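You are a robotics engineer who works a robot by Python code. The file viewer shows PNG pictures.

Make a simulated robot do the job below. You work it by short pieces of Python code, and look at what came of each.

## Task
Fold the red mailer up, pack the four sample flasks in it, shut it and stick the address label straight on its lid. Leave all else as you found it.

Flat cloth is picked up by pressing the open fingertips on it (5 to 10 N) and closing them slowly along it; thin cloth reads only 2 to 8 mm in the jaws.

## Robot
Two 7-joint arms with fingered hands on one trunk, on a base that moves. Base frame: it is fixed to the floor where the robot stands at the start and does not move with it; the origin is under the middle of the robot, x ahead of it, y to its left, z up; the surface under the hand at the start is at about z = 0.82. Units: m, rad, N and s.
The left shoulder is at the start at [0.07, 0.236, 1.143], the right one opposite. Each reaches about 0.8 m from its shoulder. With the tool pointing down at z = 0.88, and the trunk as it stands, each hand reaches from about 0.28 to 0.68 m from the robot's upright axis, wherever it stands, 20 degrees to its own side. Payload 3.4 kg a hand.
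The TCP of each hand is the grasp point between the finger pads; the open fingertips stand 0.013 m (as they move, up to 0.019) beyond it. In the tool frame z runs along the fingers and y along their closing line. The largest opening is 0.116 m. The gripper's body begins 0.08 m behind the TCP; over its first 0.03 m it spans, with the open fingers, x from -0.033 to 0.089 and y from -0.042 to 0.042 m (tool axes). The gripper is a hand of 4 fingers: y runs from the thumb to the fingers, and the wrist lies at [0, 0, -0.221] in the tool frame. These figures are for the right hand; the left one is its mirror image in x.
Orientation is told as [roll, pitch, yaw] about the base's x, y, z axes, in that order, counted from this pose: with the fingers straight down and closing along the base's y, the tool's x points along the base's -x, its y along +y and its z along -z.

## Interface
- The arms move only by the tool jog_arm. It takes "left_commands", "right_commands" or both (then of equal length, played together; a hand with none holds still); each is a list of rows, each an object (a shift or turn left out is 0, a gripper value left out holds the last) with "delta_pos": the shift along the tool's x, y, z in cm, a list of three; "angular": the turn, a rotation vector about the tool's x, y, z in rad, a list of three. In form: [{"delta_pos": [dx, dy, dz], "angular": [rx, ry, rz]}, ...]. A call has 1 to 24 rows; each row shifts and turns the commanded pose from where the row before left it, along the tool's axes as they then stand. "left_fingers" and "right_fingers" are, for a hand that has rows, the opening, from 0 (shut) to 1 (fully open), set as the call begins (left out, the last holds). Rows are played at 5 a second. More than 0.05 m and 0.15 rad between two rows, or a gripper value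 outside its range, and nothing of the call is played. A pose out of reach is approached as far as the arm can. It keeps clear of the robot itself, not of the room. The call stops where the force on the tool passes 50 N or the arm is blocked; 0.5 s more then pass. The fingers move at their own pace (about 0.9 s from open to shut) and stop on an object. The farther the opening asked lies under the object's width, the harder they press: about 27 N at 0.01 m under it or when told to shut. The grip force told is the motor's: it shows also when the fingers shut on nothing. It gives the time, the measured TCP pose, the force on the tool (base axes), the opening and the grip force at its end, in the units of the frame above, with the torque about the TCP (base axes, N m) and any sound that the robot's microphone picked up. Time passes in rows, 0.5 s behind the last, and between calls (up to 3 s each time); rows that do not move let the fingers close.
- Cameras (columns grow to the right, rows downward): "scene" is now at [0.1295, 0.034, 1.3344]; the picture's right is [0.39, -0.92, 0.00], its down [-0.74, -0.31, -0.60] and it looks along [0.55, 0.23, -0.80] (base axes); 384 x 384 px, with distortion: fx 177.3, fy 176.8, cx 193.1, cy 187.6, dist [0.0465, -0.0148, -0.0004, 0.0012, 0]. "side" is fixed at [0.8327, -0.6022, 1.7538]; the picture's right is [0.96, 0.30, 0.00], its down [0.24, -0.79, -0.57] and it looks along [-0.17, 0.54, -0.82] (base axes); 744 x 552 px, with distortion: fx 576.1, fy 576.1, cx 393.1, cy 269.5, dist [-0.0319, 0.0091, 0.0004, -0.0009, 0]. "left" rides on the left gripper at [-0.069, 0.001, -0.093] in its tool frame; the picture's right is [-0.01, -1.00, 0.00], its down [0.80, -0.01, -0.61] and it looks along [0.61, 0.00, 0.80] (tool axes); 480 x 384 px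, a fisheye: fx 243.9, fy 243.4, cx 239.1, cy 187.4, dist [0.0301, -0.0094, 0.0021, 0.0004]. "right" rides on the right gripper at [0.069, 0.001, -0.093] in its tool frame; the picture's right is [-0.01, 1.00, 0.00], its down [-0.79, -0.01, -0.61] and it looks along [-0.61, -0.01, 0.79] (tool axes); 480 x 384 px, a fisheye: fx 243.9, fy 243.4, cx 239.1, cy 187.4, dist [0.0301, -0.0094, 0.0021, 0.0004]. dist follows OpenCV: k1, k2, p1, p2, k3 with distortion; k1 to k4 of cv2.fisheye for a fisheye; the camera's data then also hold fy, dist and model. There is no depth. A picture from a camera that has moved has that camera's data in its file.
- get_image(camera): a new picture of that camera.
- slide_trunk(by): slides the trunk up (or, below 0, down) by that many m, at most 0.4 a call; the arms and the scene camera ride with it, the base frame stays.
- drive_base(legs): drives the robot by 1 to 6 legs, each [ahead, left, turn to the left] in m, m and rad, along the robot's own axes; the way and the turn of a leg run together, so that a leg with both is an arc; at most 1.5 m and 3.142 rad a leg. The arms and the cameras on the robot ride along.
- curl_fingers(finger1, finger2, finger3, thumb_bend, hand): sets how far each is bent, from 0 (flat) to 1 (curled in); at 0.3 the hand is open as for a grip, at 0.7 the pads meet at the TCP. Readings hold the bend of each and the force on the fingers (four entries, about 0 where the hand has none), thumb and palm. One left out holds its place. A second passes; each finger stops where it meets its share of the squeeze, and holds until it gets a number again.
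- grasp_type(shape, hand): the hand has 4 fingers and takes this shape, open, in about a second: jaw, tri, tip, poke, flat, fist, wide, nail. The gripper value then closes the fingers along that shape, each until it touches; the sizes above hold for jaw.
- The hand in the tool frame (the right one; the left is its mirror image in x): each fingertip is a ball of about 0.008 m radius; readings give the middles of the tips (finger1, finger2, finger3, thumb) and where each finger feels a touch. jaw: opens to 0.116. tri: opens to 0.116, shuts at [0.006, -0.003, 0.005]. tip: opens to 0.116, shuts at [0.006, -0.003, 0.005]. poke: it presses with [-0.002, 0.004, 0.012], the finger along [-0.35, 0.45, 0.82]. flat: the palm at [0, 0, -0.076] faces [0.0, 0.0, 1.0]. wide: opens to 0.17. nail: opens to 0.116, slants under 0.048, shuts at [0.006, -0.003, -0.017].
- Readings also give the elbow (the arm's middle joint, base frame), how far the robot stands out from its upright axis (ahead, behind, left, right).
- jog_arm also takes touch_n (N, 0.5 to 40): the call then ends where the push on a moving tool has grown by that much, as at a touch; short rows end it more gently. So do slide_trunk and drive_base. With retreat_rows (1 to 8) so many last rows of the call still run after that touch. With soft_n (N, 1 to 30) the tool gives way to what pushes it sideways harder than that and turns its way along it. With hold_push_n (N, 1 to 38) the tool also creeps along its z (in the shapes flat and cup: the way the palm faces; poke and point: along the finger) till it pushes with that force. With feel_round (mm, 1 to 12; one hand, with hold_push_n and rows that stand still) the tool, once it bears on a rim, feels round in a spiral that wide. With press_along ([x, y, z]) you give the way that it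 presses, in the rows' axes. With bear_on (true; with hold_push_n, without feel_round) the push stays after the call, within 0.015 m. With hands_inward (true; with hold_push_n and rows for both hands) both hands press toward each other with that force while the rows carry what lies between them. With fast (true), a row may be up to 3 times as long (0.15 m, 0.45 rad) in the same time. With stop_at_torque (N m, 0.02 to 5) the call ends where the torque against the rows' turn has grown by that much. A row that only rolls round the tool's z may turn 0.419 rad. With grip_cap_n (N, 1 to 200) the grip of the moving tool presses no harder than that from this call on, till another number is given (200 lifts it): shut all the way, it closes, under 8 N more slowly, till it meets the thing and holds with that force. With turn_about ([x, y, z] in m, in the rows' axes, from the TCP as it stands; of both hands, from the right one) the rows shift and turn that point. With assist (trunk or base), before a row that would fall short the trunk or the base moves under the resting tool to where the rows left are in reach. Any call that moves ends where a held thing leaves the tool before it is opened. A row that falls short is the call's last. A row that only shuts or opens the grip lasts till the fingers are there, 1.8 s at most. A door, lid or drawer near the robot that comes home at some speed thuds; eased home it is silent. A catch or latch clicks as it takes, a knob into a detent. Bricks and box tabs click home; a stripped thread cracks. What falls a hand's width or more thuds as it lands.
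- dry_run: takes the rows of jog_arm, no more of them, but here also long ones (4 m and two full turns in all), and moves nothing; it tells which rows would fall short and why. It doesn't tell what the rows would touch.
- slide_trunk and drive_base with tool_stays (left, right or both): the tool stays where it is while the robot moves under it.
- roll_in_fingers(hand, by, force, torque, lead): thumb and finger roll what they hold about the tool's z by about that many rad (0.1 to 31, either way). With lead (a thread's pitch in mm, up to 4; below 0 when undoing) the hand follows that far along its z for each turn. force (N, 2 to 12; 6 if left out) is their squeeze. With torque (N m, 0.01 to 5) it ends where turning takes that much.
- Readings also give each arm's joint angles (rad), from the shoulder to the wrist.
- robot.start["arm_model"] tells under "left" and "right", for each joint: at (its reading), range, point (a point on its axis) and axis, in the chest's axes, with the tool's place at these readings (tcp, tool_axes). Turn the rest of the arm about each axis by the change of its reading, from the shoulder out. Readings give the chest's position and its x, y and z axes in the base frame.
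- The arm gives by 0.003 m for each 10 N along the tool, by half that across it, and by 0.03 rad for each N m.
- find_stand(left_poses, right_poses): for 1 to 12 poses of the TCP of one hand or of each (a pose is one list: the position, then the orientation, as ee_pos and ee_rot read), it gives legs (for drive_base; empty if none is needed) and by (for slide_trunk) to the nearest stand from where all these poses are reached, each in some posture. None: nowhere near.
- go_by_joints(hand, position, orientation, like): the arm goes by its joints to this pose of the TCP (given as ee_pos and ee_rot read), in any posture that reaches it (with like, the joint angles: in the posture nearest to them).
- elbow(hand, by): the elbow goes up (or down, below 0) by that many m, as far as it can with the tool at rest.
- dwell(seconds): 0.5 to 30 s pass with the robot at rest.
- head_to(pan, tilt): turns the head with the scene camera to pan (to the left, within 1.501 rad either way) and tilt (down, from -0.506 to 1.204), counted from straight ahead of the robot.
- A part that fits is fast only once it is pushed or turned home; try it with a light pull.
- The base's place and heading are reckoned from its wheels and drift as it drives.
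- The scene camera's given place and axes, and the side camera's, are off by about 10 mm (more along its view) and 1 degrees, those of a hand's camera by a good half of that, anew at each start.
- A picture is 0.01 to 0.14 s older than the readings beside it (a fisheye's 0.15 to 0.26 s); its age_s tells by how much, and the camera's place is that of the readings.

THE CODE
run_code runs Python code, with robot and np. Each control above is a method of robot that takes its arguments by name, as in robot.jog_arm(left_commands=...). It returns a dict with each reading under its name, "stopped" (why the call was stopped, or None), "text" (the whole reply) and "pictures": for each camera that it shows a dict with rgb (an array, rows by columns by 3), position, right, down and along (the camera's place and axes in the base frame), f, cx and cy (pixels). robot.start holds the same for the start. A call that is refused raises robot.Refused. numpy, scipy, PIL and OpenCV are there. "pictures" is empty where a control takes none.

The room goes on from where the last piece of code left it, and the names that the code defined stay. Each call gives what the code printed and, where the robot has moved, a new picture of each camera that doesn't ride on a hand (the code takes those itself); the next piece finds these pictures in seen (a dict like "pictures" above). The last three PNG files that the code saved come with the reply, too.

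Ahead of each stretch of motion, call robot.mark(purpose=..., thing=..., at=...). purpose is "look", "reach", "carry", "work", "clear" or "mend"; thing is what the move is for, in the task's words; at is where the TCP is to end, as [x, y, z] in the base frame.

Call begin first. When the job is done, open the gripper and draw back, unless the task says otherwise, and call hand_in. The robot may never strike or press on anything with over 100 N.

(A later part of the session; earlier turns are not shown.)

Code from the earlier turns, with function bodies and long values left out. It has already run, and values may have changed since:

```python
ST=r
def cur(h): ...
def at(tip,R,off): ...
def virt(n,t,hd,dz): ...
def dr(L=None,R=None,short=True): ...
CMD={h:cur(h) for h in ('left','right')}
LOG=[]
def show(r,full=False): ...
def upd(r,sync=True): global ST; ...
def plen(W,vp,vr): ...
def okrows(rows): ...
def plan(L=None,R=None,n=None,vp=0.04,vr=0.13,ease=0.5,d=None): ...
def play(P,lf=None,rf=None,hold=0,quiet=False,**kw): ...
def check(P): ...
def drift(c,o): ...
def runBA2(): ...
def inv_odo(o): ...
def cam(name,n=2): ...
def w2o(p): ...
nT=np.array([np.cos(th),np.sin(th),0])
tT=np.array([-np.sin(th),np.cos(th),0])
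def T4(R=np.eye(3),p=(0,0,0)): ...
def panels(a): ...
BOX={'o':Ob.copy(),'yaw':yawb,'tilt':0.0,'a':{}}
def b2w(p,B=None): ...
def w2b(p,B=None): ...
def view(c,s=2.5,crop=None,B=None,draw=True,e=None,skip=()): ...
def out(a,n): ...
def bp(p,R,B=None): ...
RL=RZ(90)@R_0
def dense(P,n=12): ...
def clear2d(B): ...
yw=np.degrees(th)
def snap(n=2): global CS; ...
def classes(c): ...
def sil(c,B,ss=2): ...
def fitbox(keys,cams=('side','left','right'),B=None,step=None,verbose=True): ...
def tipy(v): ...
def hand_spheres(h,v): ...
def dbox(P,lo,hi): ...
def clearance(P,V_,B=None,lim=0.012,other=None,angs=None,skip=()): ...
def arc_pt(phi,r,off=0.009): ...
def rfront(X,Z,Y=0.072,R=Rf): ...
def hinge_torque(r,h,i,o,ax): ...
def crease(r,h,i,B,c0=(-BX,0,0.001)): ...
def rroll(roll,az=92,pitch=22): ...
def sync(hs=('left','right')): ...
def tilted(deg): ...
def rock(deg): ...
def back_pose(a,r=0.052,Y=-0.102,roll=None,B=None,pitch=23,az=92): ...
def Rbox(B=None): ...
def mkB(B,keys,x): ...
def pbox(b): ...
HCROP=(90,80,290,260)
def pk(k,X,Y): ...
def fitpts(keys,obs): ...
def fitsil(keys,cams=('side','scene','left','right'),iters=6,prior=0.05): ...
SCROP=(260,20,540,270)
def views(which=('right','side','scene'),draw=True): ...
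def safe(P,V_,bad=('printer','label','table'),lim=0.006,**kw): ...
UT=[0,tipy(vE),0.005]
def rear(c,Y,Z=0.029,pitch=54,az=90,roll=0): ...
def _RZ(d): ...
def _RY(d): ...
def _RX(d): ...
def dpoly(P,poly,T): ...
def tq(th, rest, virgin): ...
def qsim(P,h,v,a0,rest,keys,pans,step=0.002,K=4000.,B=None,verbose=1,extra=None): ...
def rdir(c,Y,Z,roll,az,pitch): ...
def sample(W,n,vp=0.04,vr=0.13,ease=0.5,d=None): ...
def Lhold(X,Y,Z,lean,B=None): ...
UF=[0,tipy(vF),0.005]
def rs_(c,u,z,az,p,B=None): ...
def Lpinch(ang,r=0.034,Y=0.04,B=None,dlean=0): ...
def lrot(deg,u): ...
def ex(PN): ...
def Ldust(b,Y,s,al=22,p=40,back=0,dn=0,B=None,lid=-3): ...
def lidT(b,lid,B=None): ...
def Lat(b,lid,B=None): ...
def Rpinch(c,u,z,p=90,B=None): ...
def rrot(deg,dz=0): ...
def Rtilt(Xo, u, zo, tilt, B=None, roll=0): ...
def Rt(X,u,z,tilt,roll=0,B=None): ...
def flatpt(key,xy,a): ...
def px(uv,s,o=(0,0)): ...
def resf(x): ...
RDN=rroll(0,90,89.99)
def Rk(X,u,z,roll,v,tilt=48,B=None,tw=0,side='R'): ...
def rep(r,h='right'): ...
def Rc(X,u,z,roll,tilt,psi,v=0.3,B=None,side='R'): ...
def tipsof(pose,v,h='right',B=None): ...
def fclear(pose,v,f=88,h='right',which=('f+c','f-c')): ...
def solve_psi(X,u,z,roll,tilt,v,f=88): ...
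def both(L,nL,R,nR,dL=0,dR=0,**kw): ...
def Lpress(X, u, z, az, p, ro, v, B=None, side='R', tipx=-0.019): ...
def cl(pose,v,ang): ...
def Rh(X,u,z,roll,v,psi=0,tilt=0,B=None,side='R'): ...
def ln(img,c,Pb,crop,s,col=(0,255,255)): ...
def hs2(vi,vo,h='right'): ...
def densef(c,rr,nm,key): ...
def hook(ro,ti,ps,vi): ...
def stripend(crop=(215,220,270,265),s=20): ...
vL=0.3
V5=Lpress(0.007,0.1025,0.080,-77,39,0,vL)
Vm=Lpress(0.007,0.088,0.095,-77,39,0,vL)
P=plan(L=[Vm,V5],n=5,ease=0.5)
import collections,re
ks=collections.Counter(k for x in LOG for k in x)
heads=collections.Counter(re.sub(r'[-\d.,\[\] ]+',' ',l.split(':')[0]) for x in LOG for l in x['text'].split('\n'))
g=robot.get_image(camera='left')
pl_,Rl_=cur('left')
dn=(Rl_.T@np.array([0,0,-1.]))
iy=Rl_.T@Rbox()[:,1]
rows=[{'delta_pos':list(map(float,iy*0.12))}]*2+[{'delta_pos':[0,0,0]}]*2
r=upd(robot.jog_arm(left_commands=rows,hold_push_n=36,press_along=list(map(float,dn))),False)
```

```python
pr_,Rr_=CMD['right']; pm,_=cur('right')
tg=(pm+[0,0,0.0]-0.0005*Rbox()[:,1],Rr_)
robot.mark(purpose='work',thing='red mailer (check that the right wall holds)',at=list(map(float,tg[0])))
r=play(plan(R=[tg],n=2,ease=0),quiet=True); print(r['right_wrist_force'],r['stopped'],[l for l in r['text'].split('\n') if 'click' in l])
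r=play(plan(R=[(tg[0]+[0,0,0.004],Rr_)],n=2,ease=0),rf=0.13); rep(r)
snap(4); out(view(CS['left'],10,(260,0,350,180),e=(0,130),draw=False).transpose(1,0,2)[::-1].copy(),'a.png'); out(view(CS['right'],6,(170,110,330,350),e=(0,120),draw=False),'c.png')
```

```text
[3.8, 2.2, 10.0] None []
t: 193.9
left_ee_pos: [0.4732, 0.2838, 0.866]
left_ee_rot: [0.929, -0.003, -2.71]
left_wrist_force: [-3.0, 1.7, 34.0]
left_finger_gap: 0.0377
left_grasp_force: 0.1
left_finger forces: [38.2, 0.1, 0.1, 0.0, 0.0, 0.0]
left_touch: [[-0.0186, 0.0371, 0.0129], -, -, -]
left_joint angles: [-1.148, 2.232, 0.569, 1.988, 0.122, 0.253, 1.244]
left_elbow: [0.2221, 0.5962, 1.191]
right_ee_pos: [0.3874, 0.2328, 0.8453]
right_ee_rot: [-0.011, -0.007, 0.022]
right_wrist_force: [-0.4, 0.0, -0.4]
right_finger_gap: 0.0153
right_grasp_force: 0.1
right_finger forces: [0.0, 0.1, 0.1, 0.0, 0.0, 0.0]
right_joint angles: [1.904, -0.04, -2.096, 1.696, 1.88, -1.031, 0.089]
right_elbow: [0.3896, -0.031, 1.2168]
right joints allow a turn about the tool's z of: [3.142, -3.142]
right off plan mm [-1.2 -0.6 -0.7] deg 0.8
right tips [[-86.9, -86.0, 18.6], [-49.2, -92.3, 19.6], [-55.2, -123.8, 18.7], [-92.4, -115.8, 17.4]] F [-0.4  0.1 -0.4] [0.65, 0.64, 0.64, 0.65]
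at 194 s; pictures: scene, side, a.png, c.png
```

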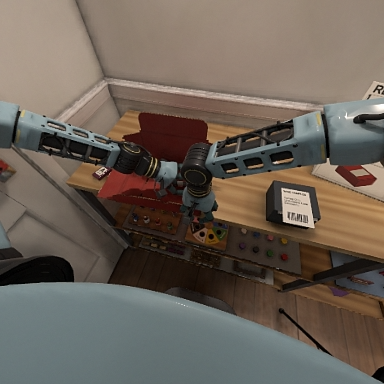

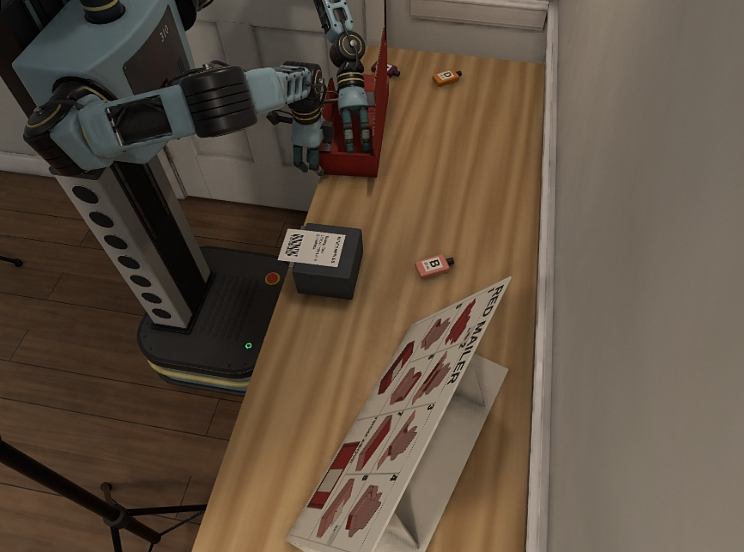

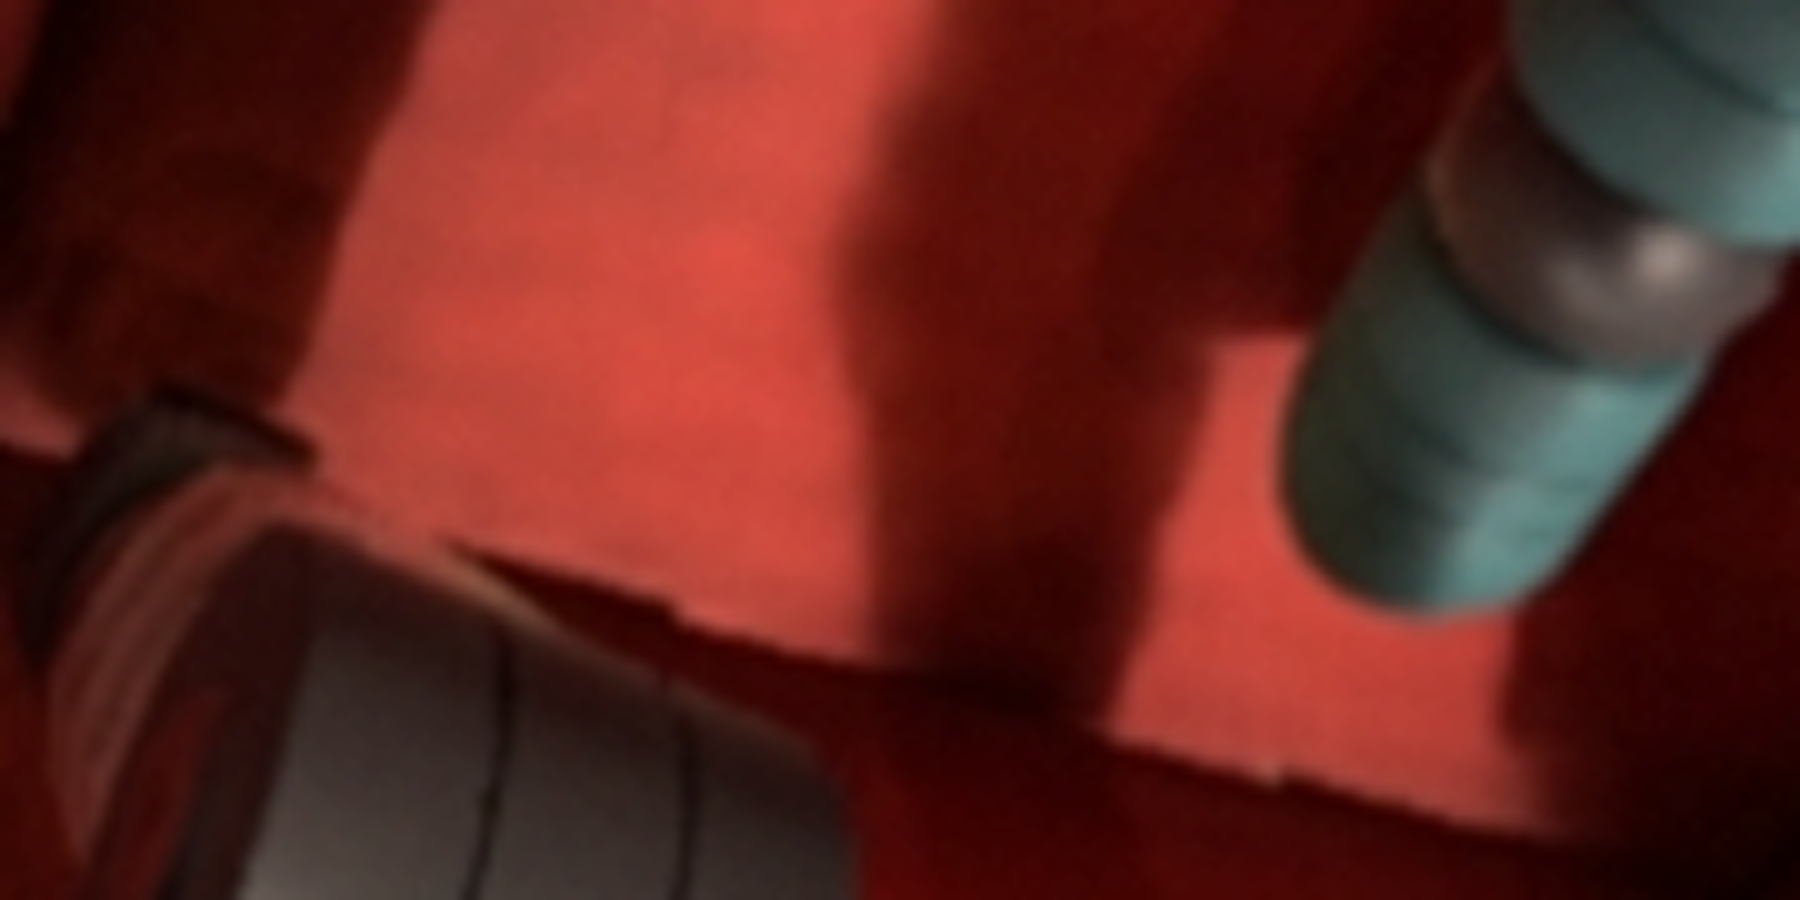

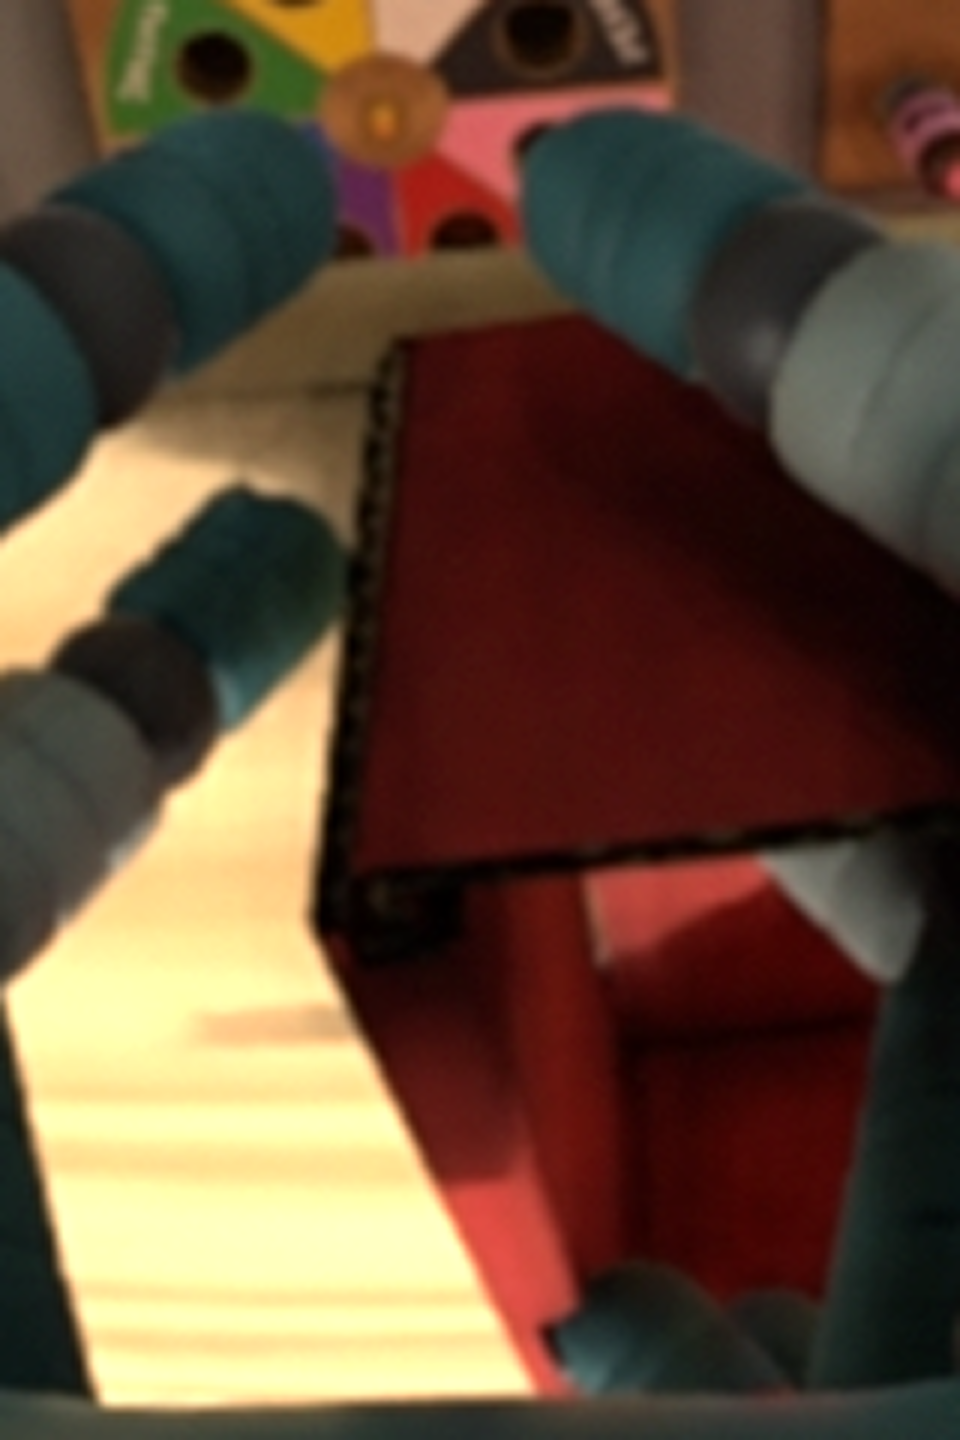

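```python
pl_,Rl_=CMD['left']
tg=(pl_+[0,0,0.028]+0.003*Rbox()[:,1],Rl_)
robot.mark(purpose='clear',thing='red mailer (right wall)',at=list(map(float,tg[0])))
r=play(plan(L=[tg],n=5,ease=0),hold=1); rep(r,'left'); rep(r); CMD['left']=cur('left')
snap(4); out(view(CS['left'],10,(260,0,350,180),e=(0,130),draw=False).transpose(1,0,2)[::-1].copy(),'a.png'); out(view(CS['right'],6,(170,110,330,350),e=(0,120),draw=False),'c.png'); out(view(CS['side'],5,SCROP,e=(0,150),draw=False),'b.png')
```

```text
t: 196.6
left_ee_pos: [0.474, 0.2866, 0.8795]
left_ee_rot: [0.886, 0.004, -2.704]
left_wrist_force: [0.9, -0.3, 0.8]
left_finger_gap: 0.0351
left_grasp_force: 0.0
left_finger forces: [0.1, 0.1, 0.0, 0.0, 0.0, 0.0]
left_joint angles: [-1.004, 2.276, 0.475, 2.047, 0.131, 0.227, 1.306]
left_elbow: [0.2202, 0.589, 1.2198]
right_ee_pos: [0.3894, 0.2329, 0.8435]
right_ee_rot: [-0.01, -0.003, 0.023]
right_wrist_force: [-0.4, -0.1, 0.5]
right_finger_gap: 0.0147
right_grasp_force: 0.0
right_finger forces: [0.1, 0.0, 0.0, 0.0, 0.0, 0.1]
right_joint angles: [1.908, -0.038, -2.094, 1.703, 1.88, -1.03, 0.094]
right_elbow: [0.3902, -0.03, 1.2184]
left joints allow a turn about the tool's z of: [4.887, -2.443]
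left off plan mm [  2.3  -0.  -14.1] deg 2.5
left tips [[11.2, -93.2, 74.0], [47.9, -84.9, 74.1], [40.2, -53.0, 35.4], [5.4, -62.2, 36.0]] F [ 0.8 -0.5  0.8] [0.58, 0.58, 0.58, 0.58]
right tips [[-84.9, -86.4, 16.9], [-47.2, -92.6, 17.7], [-53.6, -122.6, 16.5], [-90.4, -116.2, 15.7]] F [-0.4 -0.   0.5] [0.65, 0.65, 0.65, 0.65]
at 197 s; pictures: scene, side, a.png, c.png, b.png
```

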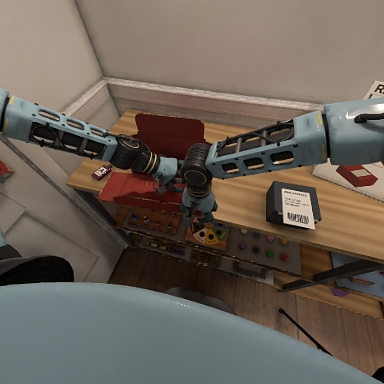

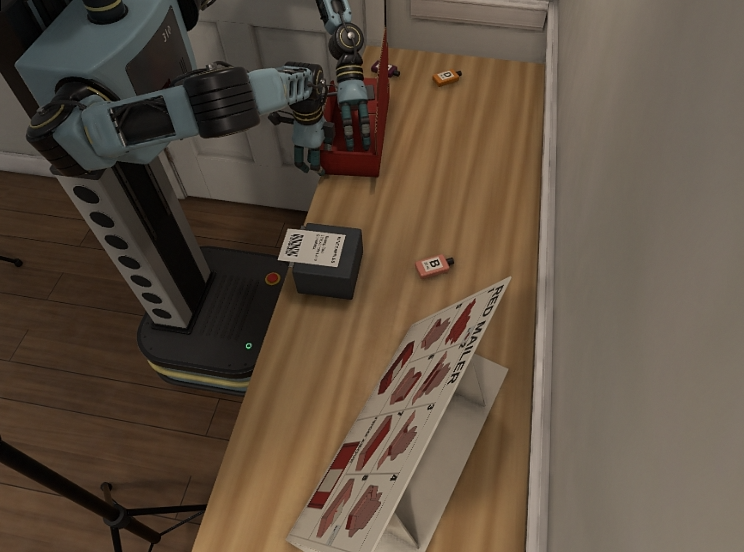

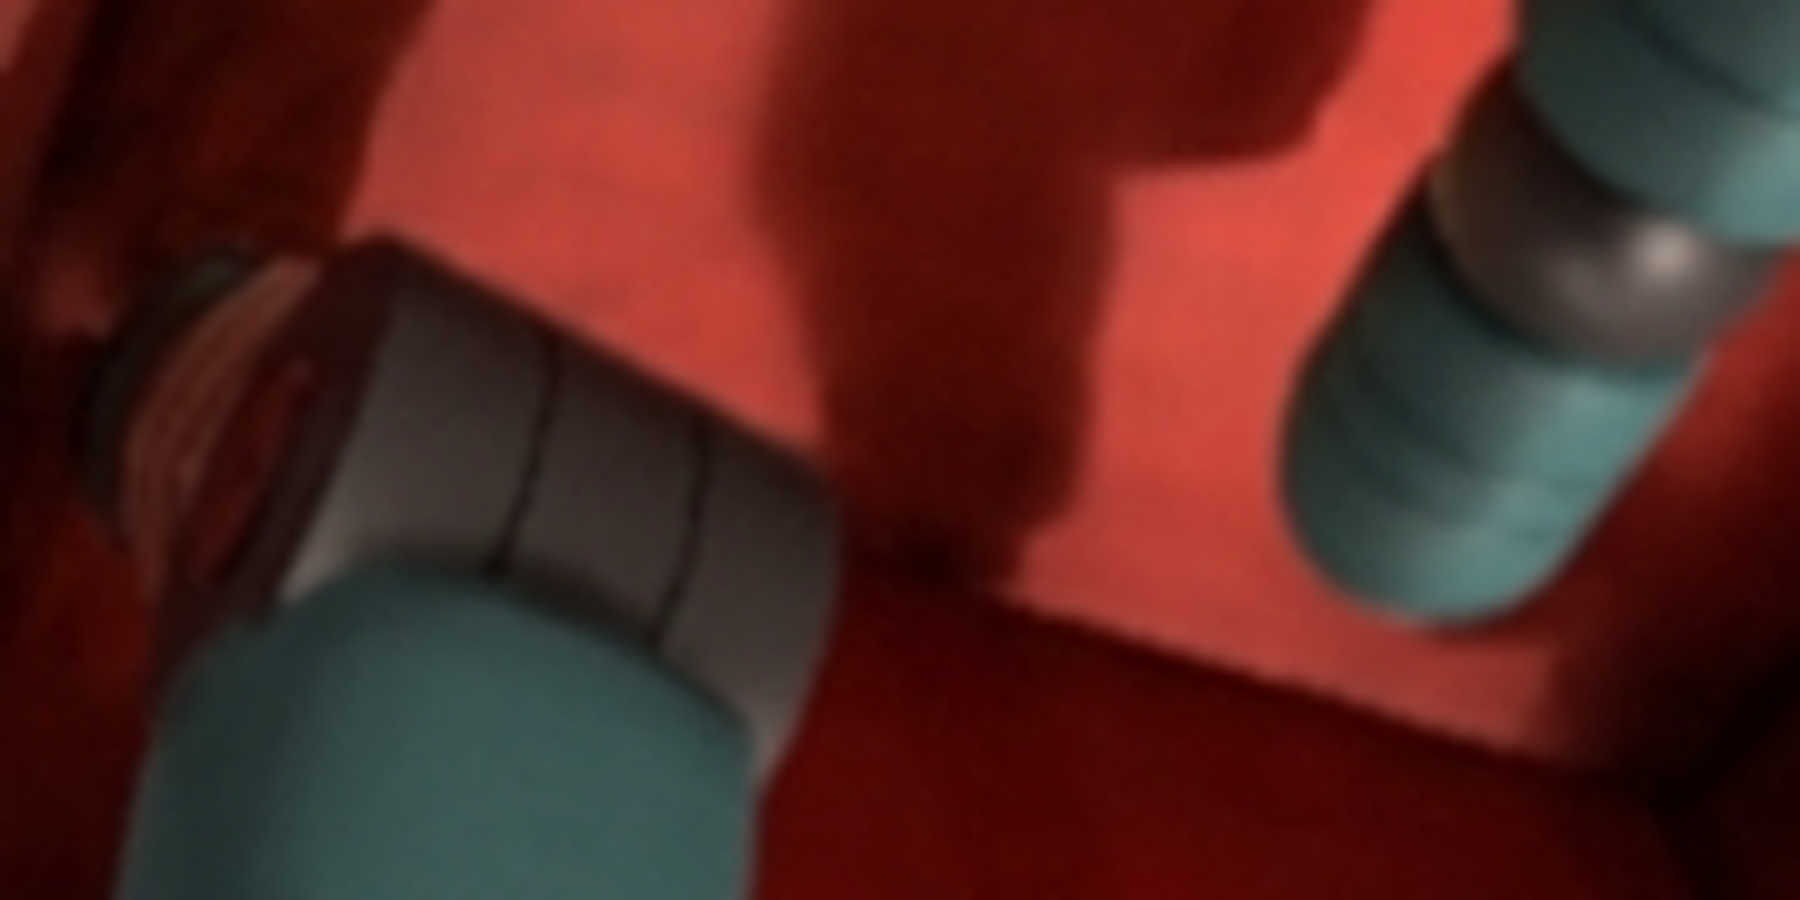

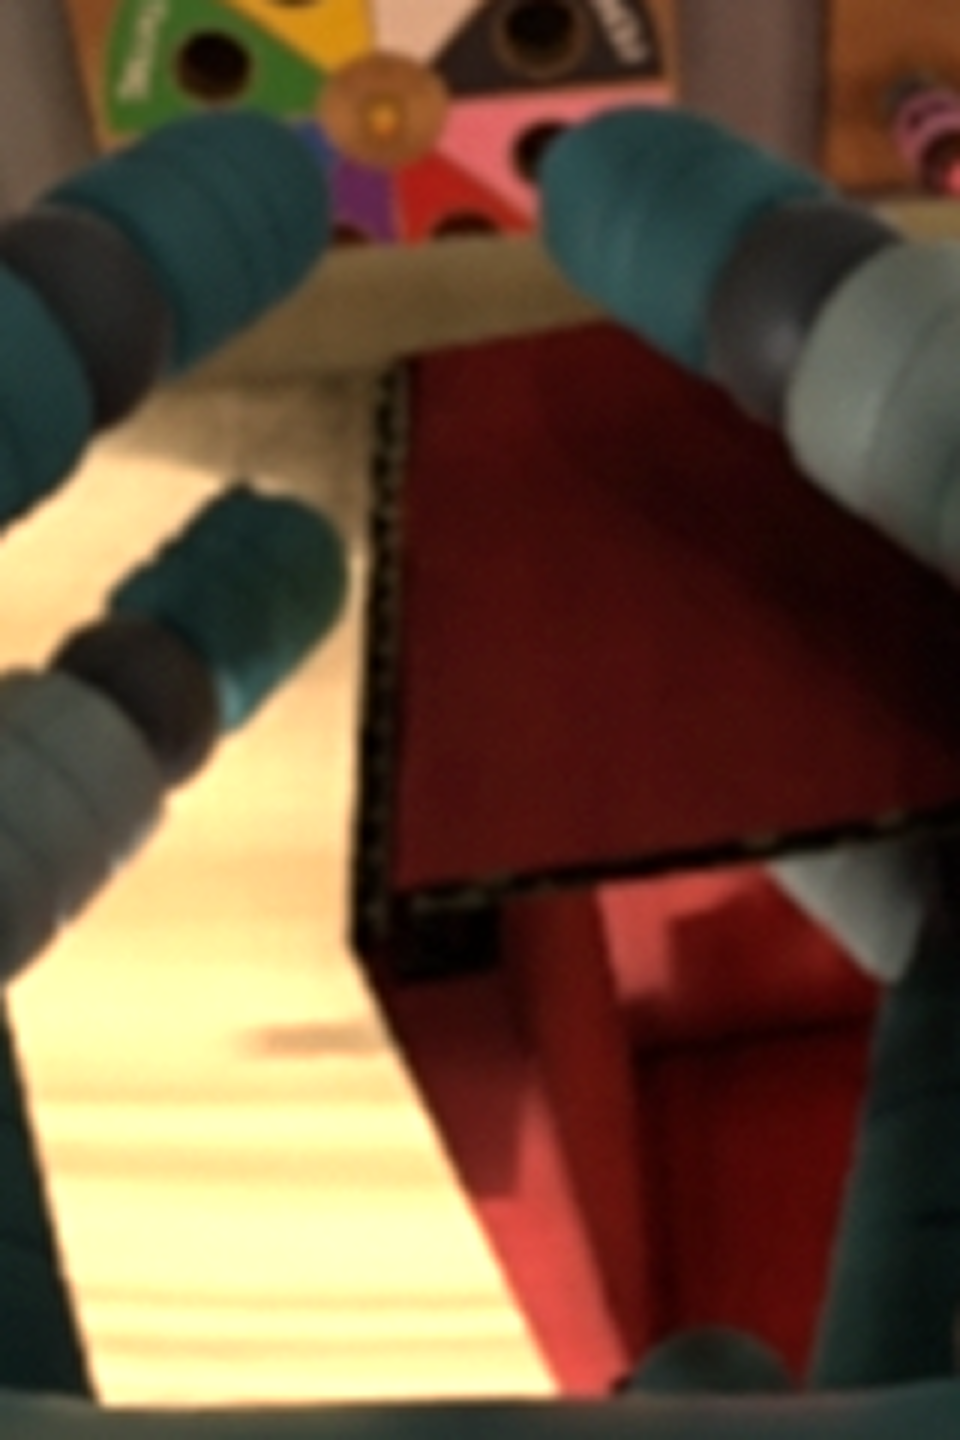

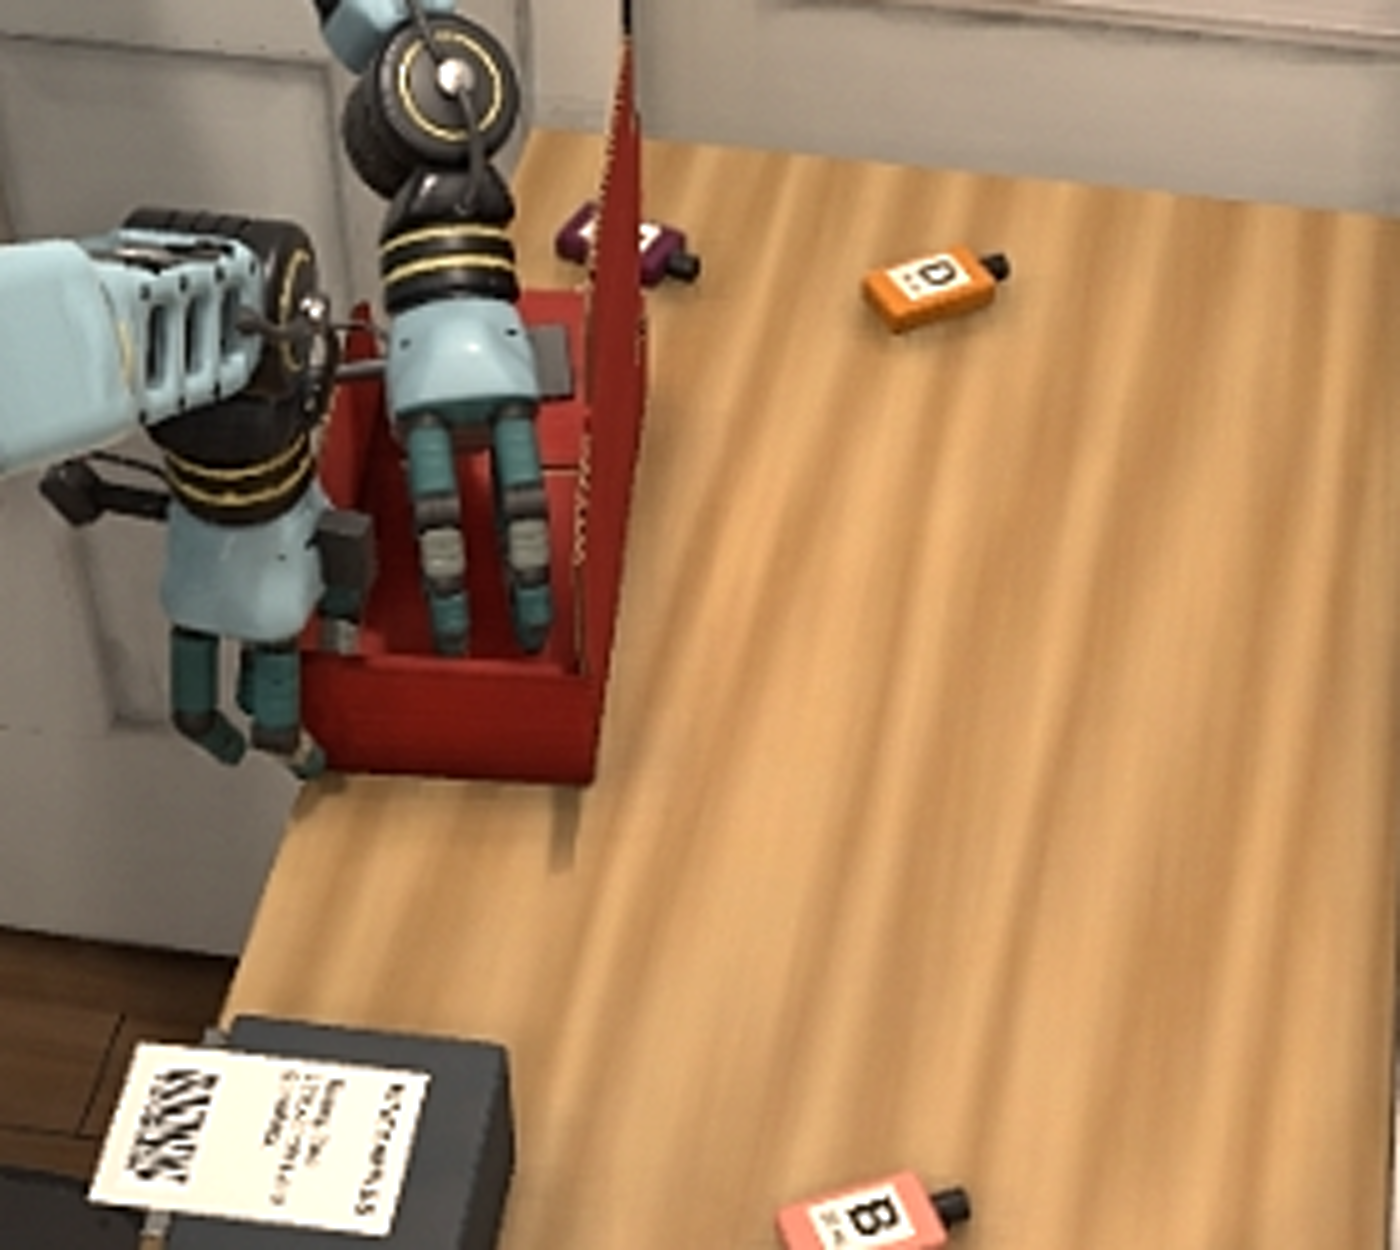

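```python
CMD['right']=cur('right'); CMD['left']=cur('left')
BOX['a'].update(b=89,lid=-1,f=88,sR=90,iR=180,oR=90,efR=90,ebR=90); fitsil(['x','y','yaw','b','lid','f'])
rep(ST)
def boxat(n,t,yaw):
    B=mkB(BOX,[],[]); B['o']=n*nT+t*tT+np.array([0,0,BOX['o'][2]]); B['yaw']=yw+yaw; return B
print(yw,BOX['yaw'])
Bn=boxat(0.485,0.18,18)
def mir(p,R): M=np.diag([1,-1,1.]); return M@p,M@R@np.diag([-1,1,1.])
def lear(c,Y,Z=0.036,pitch=36,az=90,roll=0,B=None): return bp(*mir(*at([c,-Y,Z],rroll(roll,az,pitch),UT)),B)
print(UT,UF)
def simear(W,key,B,v=0.06,vb=3):
    sv=CMD['left']; CMD['left']=W[0]; P=plan(L=W[1:],vp=0.008,vr=0.08,ease=0); CMD['left']=sv
    log,rest=qsim([W[0]]+P['left'],'left',v,B['a'],{},[key],[key],B=B,verbose=vb)
    svr=CMD['right']; CMD['right']=(np.array([0,-1,1.]),np.eye(3))
    safe(P,{'left':v,'right':0},B=B,angs=[{key:l[key]} for l in log[1:]],skip=(key,),show=0.008); CMD['right']=svr
Wf=[lear(c,Y,B=Bn) for c,Y in[(-0.105,0.15),(-0.075,0.148),(-0.052,0.128),(-0.036,0.10),(-0.030,0.082),(-0.022,0.10),(-0.01,0.15)]]
simear(Wf,'efL',Bn)
Wb=[lear(c,Y,B=Bn,az=az) for c,Y,az in[(0.105,0.155,90),(0.075,0.152,90),(0.045,0.138,85),(0.022,0.115,78),(0.018,0.092,72),(0.022,0.08,70),(0.012,0.10,72),(-0.005,0.15,75)]]
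simear(Wb,'ebL',Bn)
```

```text
box n,t [0.4775 0.2957] dz 0.0005 yaw rel 4.9 tilt 0.0 roll 0.0 {'f': 80.7, 'efL': 0.0, 'efR': 90.0, 'b': 92.7, 'lid': -5.3, 'ebR': 90.0, 'tuck': 0.0, 'oR': 90.0, 'sR': 90.0, 'iR': 180.0, 'dL': 0.0}
{'side': 117, 'scene': 136, 'left': 31, 'right': 8} rms 1.50
right tips [[-88.1, -87.4, 16.9], [-50.4, -93.5, 17.7], [-56.6, -123.5, 16.5], [-93.4, -117.3, 15.7]] F [-0.4 -0.   0.5] [0.65, 0.65, 0.65, 0.65]
6.920070952800804 11.818777081714234
[0, 0.01148, 0.005] [0, 0.0254, 0.005]
0 {'efL': 0} {}
3 {'efL': 25} {'efL:f+omid': 1.8}
6 {'efL': 53} {'efL:f+omid': 0.9, 'efL:f+otip': 0.2}
9 {'efL': 81} {'efL:f+otip': 1.1}
12 {'efL': 136} {'efL:f+ctip': 3.4}
15 {'efL': 141} {'efL:f+ctip': 3.5}
18 {'efL': 93} {'efL:f+ctip': 0.1}
21 {'efL': 90} {}
23 {'efL': 90} {}
rest {'efL': 90}
{'l iL:f-omid': (-0.0014, 2), 'hands': (1.2782, 13, 'f+ctip', 'wrist'), 'l oL:f-omid': (-0.0014, 10), 'l oL:f-otip': (0.0074, 2), 'l sL:f-omid': (-0.0014, 9), 'l iL:f-oprox': (0.0079, 2), 'l oL:f-cmid': (-0.0014, 10), 'l sL:f-cmid': (-0.0014, 9), 'l iL:f-cmid': (-0.0014, 18), 'l oL:f-ctip': (0.0074, 8), 'l table:f-omid': (0.0011, 12), 'l f:f+cmid': (0.0066, 10), 'l f:f+ctip': (0.0049, 9), 'l iL:f-cprox': (0.0079, 9), 'l sL:f-cprox': (0.0079, 10), 'l sL:f-oprox': (0.0079, 10), 'l base:f-ctip': (0.0074, 12), 'l base:f-otip': (0.0074, 12), 'l f:f-ctip': (0.0073, 11), 'l oL:f-cprox': (0.0079, 11), 'l oL:f-oprox': (0.0079, 11), 'l base:f-cmid': (0.0057, 13), 'l base:f-omid': (0.0057, 13)}
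0 {'ebL': 0} {}
3 {'ebL': 12} {'ebL:f+ctip': 0.9}
6 {'ebL': 39} {'ebL:f+ctip': 1.4}
9 {'ebL': 65} {'ebL:f+ctip': 1.0}
12 {'ebL': 87} {'ebL:f+ctip': 0.9}
15 {'ebL': 110} {'ebL:f+otip': 2.0}
18 {'ebL': 137} {'ebL:f+otip': 2.5}
21 {'ebL': 92} {'ebL:f+otip': 0.3}
24 {'ebL': 82} {}
27 {'ebL': 82} {}
rest {'ebL': 82}
{'l table:f-cmid': (0.0011, 0), 'l table:f-omid': (0.0011, 0), 'l iL:f-cmid': (-0.0014, 3), 'hands': (1.297, 16, 'cam', 'f+cmid'), 'l oL:f-cmid': (-0.0014, 12), 'l oL:f-ctip': (0.0074, 2), 'l sL:f-cmid': (-0.0014, 11), 'l sL:f-ctip': (0.0079, 2), 'l iL:f-cprox': (0.0079, 3), 'l iL:f-omid': (-0.0014, 7), 'l oL:f-omid': (-0.0014, 13), 'l sL:f-omid': (-0.0014, 12), 'l dL:f+omid': (0.003, 8), 'l oL:f-otip': (0.0074, 7), 'l iL:f-oprox': (0.0079, 7), 'l sL:f-cprox': (0.0079, 12), 'l oL:f-cprox': (0.0079, 13), 'l sL:f-oprox': (0.0079, 13), 'l base:f-cmid': (0.0039, 16), 'l base:f-ctip': (0.0074, 14), 'l oL:f-oprox': (0.0079, 14), 'l base:f-otip': (0.0074, 16), 'l base:f-omid': (0.0059, 16), 'l efL:cam': (0.0073, 16), 'l sL:f-otip': (0.0077, 26)}
at 197 s; pictures: none, as the robot has not moved
```

```python
import inspect
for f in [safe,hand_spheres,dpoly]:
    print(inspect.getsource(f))
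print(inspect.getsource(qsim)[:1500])
BOX['a'].update(f=88,b=89,lid=-1)
snap()
out(view(CS['side'],1.6,draw=False),'a.png'); out(view(CS['scene'],2.6,draw=False),'b.png')
out(np.hstack([view(CS['side'],3,SCROP),view(CS['scene'],750/180,HCROP)[:750]]),'c.png')
```

```text
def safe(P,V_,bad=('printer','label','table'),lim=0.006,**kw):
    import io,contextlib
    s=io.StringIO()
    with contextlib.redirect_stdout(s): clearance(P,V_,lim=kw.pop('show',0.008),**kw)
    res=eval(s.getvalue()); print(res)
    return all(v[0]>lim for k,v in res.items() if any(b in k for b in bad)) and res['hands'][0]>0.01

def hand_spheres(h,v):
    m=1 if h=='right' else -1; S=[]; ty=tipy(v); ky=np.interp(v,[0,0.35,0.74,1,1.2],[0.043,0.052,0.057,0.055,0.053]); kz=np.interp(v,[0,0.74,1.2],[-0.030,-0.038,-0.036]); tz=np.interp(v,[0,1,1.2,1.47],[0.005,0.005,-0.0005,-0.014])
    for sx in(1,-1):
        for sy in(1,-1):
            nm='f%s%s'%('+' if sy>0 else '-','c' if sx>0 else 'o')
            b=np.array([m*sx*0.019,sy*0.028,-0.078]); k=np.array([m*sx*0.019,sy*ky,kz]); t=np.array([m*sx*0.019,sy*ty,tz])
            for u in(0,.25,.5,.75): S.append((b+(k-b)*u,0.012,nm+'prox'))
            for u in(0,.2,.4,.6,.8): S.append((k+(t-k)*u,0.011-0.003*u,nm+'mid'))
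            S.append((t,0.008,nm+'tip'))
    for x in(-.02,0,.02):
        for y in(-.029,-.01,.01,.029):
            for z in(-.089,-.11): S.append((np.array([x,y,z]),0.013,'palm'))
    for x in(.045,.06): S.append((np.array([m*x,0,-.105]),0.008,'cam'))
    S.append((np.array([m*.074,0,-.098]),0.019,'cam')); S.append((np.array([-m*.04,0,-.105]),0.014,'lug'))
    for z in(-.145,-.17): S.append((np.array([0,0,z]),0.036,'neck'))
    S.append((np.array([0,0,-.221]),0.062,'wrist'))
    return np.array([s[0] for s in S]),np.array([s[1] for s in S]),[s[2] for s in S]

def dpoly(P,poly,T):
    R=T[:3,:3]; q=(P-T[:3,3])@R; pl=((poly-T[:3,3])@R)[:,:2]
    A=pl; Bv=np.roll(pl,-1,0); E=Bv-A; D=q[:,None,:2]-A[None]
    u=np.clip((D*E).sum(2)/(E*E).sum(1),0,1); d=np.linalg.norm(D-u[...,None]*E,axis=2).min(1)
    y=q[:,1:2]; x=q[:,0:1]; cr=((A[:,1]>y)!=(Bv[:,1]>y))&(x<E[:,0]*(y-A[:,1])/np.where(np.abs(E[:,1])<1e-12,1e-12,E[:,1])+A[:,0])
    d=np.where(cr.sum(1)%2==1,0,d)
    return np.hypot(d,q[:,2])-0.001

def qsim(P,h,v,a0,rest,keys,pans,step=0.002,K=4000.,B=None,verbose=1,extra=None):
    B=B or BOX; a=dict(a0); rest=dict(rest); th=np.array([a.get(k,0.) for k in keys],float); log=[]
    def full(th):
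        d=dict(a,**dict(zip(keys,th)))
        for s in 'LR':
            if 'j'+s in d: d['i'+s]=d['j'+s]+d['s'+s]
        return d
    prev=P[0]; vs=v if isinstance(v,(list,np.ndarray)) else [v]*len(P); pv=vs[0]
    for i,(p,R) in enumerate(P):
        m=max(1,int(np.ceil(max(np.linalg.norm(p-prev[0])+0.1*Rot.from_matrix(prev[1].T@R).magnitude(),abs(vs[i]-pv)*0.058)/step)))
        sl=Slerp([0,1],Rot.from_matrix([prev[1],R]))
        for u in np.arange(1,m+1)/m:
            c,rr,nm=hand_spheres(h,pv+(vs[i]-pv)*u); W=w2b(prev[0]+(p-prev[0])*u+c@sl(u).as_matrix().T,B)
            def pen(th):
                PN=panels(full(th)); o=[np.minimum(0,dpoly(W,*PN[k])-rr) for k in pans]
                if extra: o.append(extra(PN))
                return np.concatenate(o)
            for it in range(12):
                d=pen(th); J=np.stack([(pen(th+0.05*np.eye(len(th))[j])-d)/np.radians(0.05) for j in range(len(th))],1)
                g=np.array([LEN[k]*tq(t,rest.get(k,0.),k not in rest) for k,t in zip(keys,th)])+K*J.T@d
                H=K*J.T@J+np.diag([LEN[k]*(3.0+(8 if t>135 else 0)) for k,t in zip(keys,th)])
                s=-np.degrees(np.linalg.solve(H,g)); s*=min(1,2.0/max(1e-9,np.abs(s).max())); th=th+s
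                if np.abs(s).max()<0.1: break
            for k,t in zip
at 197 s; pictures: a.png, b.png, c.png
```

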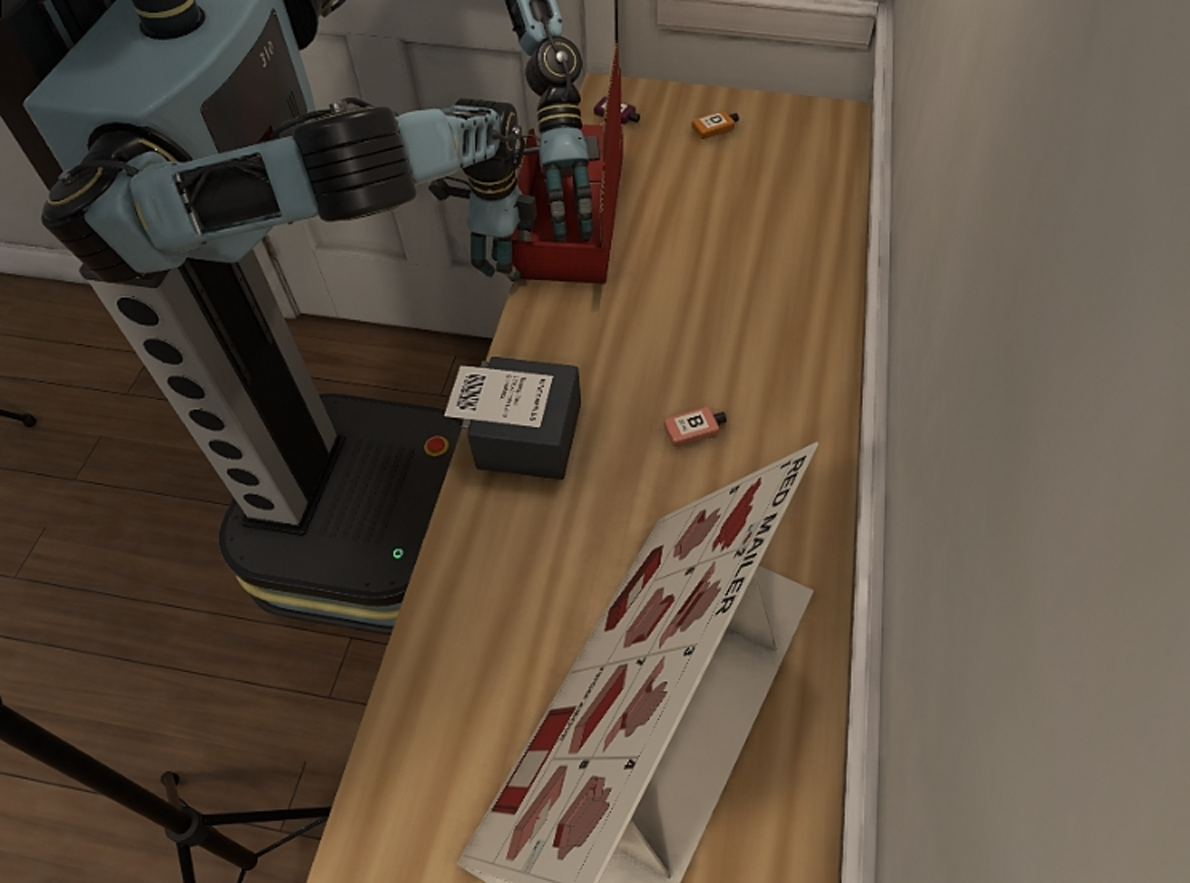

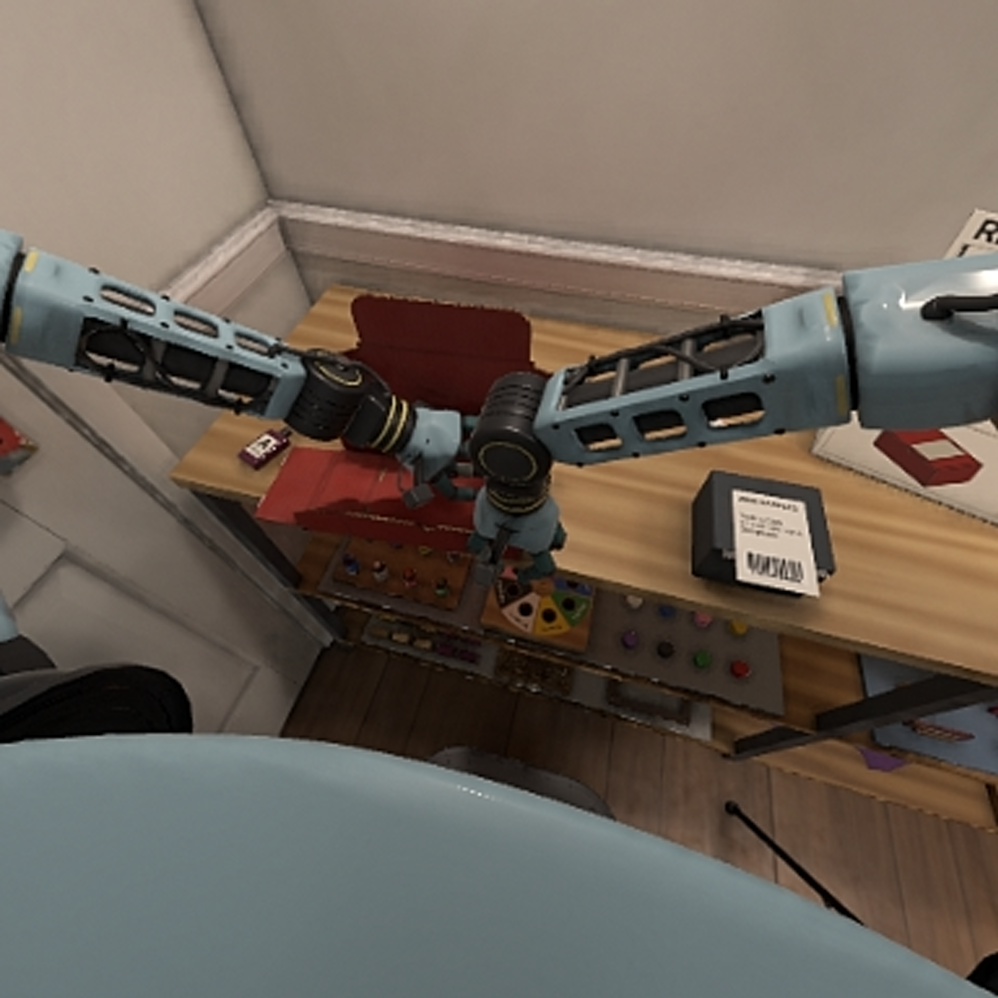

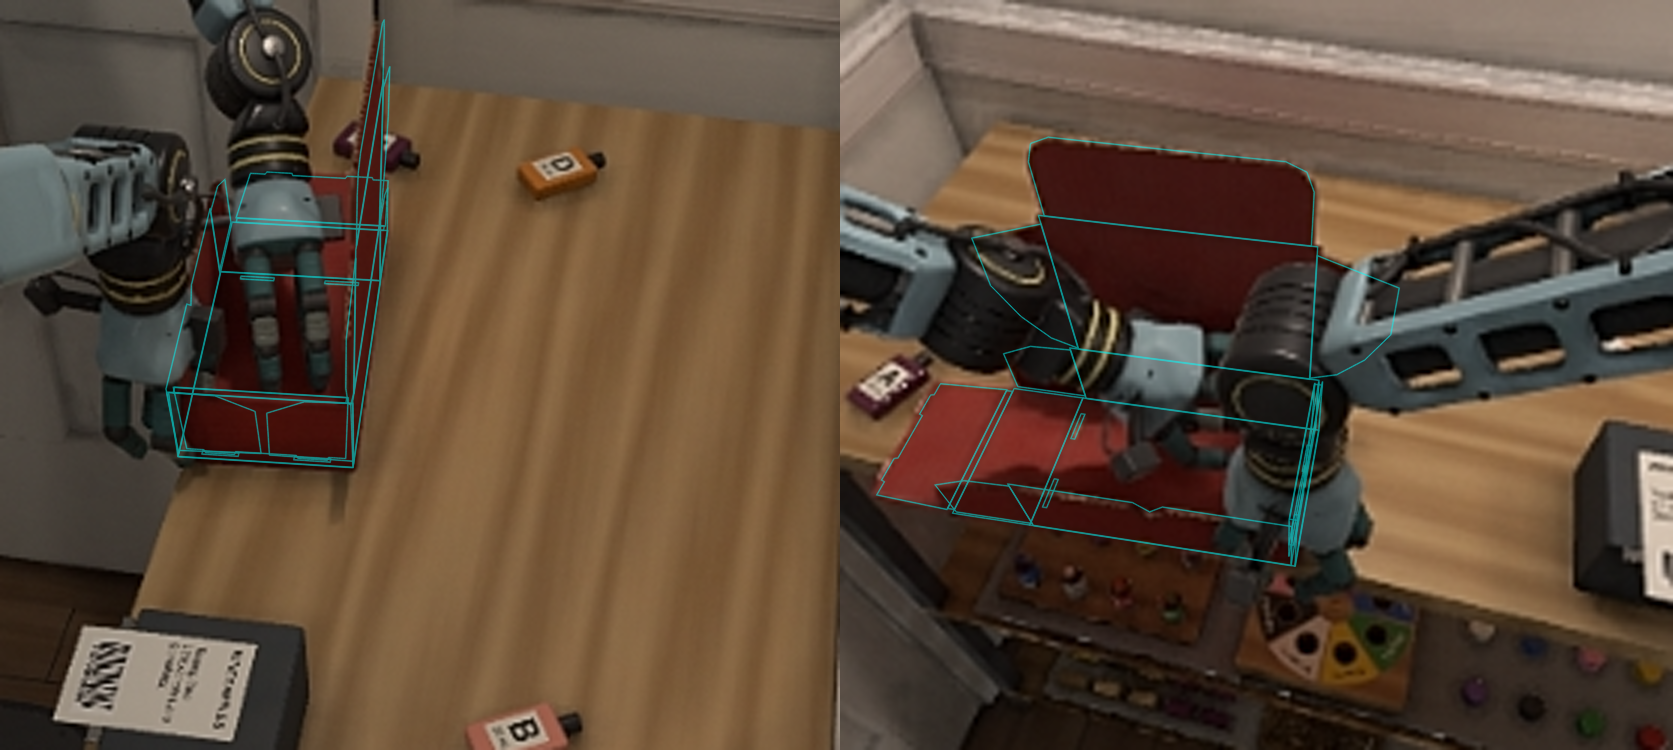

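```python
print('UT',UT,'UF',UF); print(RL.round(2),RDN.round(2))
for k,(P_,T_) in panels(dict(BOX['a'])).items(): print(k,(P_*1000).round(0).astype(int).tolist())
print(ST['left_joint_angles'] if 'left_joint_angles' in ST else [k for k in ST])
```

```text
UT [0, 0.01148, 0.005] UF [0, 0.0254, 0.005]
[[-0. -1.  0.]
 [-1.  0.  0.]
 [ 0.  0. -1.]] [[-1.  0.  0.]
 [ 0.  1.  0.]
 [ 0.  0. -1.]]
base [[-66, -107, 1], [66, -107, 1], [66, 107, 1], [-66, 107, 1]]
f [[-66, 104, 1], [-68, 104, 66], [-68, 11, 66], [-68, 0, 55], [-68, -11, 66], [-68, -104, 66], [-66, -104, 1]]
b [[66, -104, 1], [67, -104, 65], [67, 104, 65], [66, 104, 1]]
efL [[-66, 104, 4], [-66, 167, 4], [-68, 167, 47], [-68, 139, 61], [-68, 104, 63]]
efR [[-66, -104, 4], [-3, -104, 7], [-5, -104, 49], [-33, -104, 62], [-68, -104, 63]]
ebL [[66, 104, 4], [66, 167, 4], [67, 167, 47], [67, 139, 61], [67, 104, 63]]
ebR [[66, -104, 4], [3, -104, 6], [4, -104, 48], [32, -104, 62], [67, -104, 63]]
lid [[67, -96, 65], [72, -96, 193], [72, 96, 193], [67, 96, 65]]
tuck [[72, -92, 193], [73, -92, 233], [73, -87, 246], [74, -74, 252], [74, 74, 252], [73, 87, 246], [73, 92, 233], [72, 92, 193]]
dL [[67, 96, 66], [67, 117, 74], [68, 137, 94], [69, 153, 123], [71, 153, 167], [71, 96, 186]]
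oL [[66, 107, 1], [66, 171, 1], [-66, 171, 1], [-66, 107, 1]]
sL [[62, 171, 1], [62, 177, 1], [-62, 177, 1], [-62, 171, 1]]
iL [[64, 177, 1], [60, 238, 1], [47, 238, 1], [46, 241, 1], [24, 241, 1], [23, 238, 1], [-23, 238, 1], [-24, 241, 1], [-46, 241, 1], [-47, 238, 1], [-60, 238, 1], [-64, 177, 1]]
slot1L [[21, 99, 1], [48, 99, 1], [48, 102, 1], [21, 102, 1]]
slot-1L [[-21, 99, 1], [-48, 99, 1], [-48, 102, 1], [-21, 102, 1]]
dR [[67, -96, 66], [67, -117, 74], [68, -137, 94], [69, -153, 123], [71, -153, 167], [71, -96, 186]]
oR [[-66, -107, 1], [-66, -107, 66], [66, -107, 66], [66, -107, 1]]
sR [[-62, -107, 66], [-62, -101, 66], [62, -101, 66], [62, -107, 66]]
iR [[-64, -101, 66], [-60, -101, 4], [-47, -101, 4], [-46, -101, 1], [-24, -101, 1], [-23, -101, 4], [23, -101, 4], [24, -101, 1], [46, -101, 1], [47, -101, 4], [60, -101, 4], [64, -101, 66]]
slot1R [[21, -99, 1], [48, -99, 1], [48, -102, 1], [21, -102, 1]]
slot-1R [[-21, -99, 1], [-48, -99, 1], [-48, -102, 1], [-21, -102, 1]]
['stopped', 'text', 't', 'left_ee_pos', 'left_ee_rot', 'left_wrist_force', 'left_moment', 'left_finger_gap', 'left_grasp_force', 'left_shape', 'left_bend', 'left_finger forces', 'left_fingertips', 'left_joint angles', 'left_elbow', 'right_ee_pos', 'right_ee_rot', 'right_wrist_force', 'right_moment', 'right_finger_gap', 'right_grasp_force', 'right_shape', 'right_bend', 'right_finger forces', 'right_fingertips', 'right_joint angles', 'right_elbow', "left joints allow a turn about the tool's z of", 'trunk travel left (down, up)', 'robot x, y, heading', 'stands out', 'chest position', 'chest axes', 'head pan, tilt', 'pictures']
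at 197 s; pictures: none, as the robot has not moved
```

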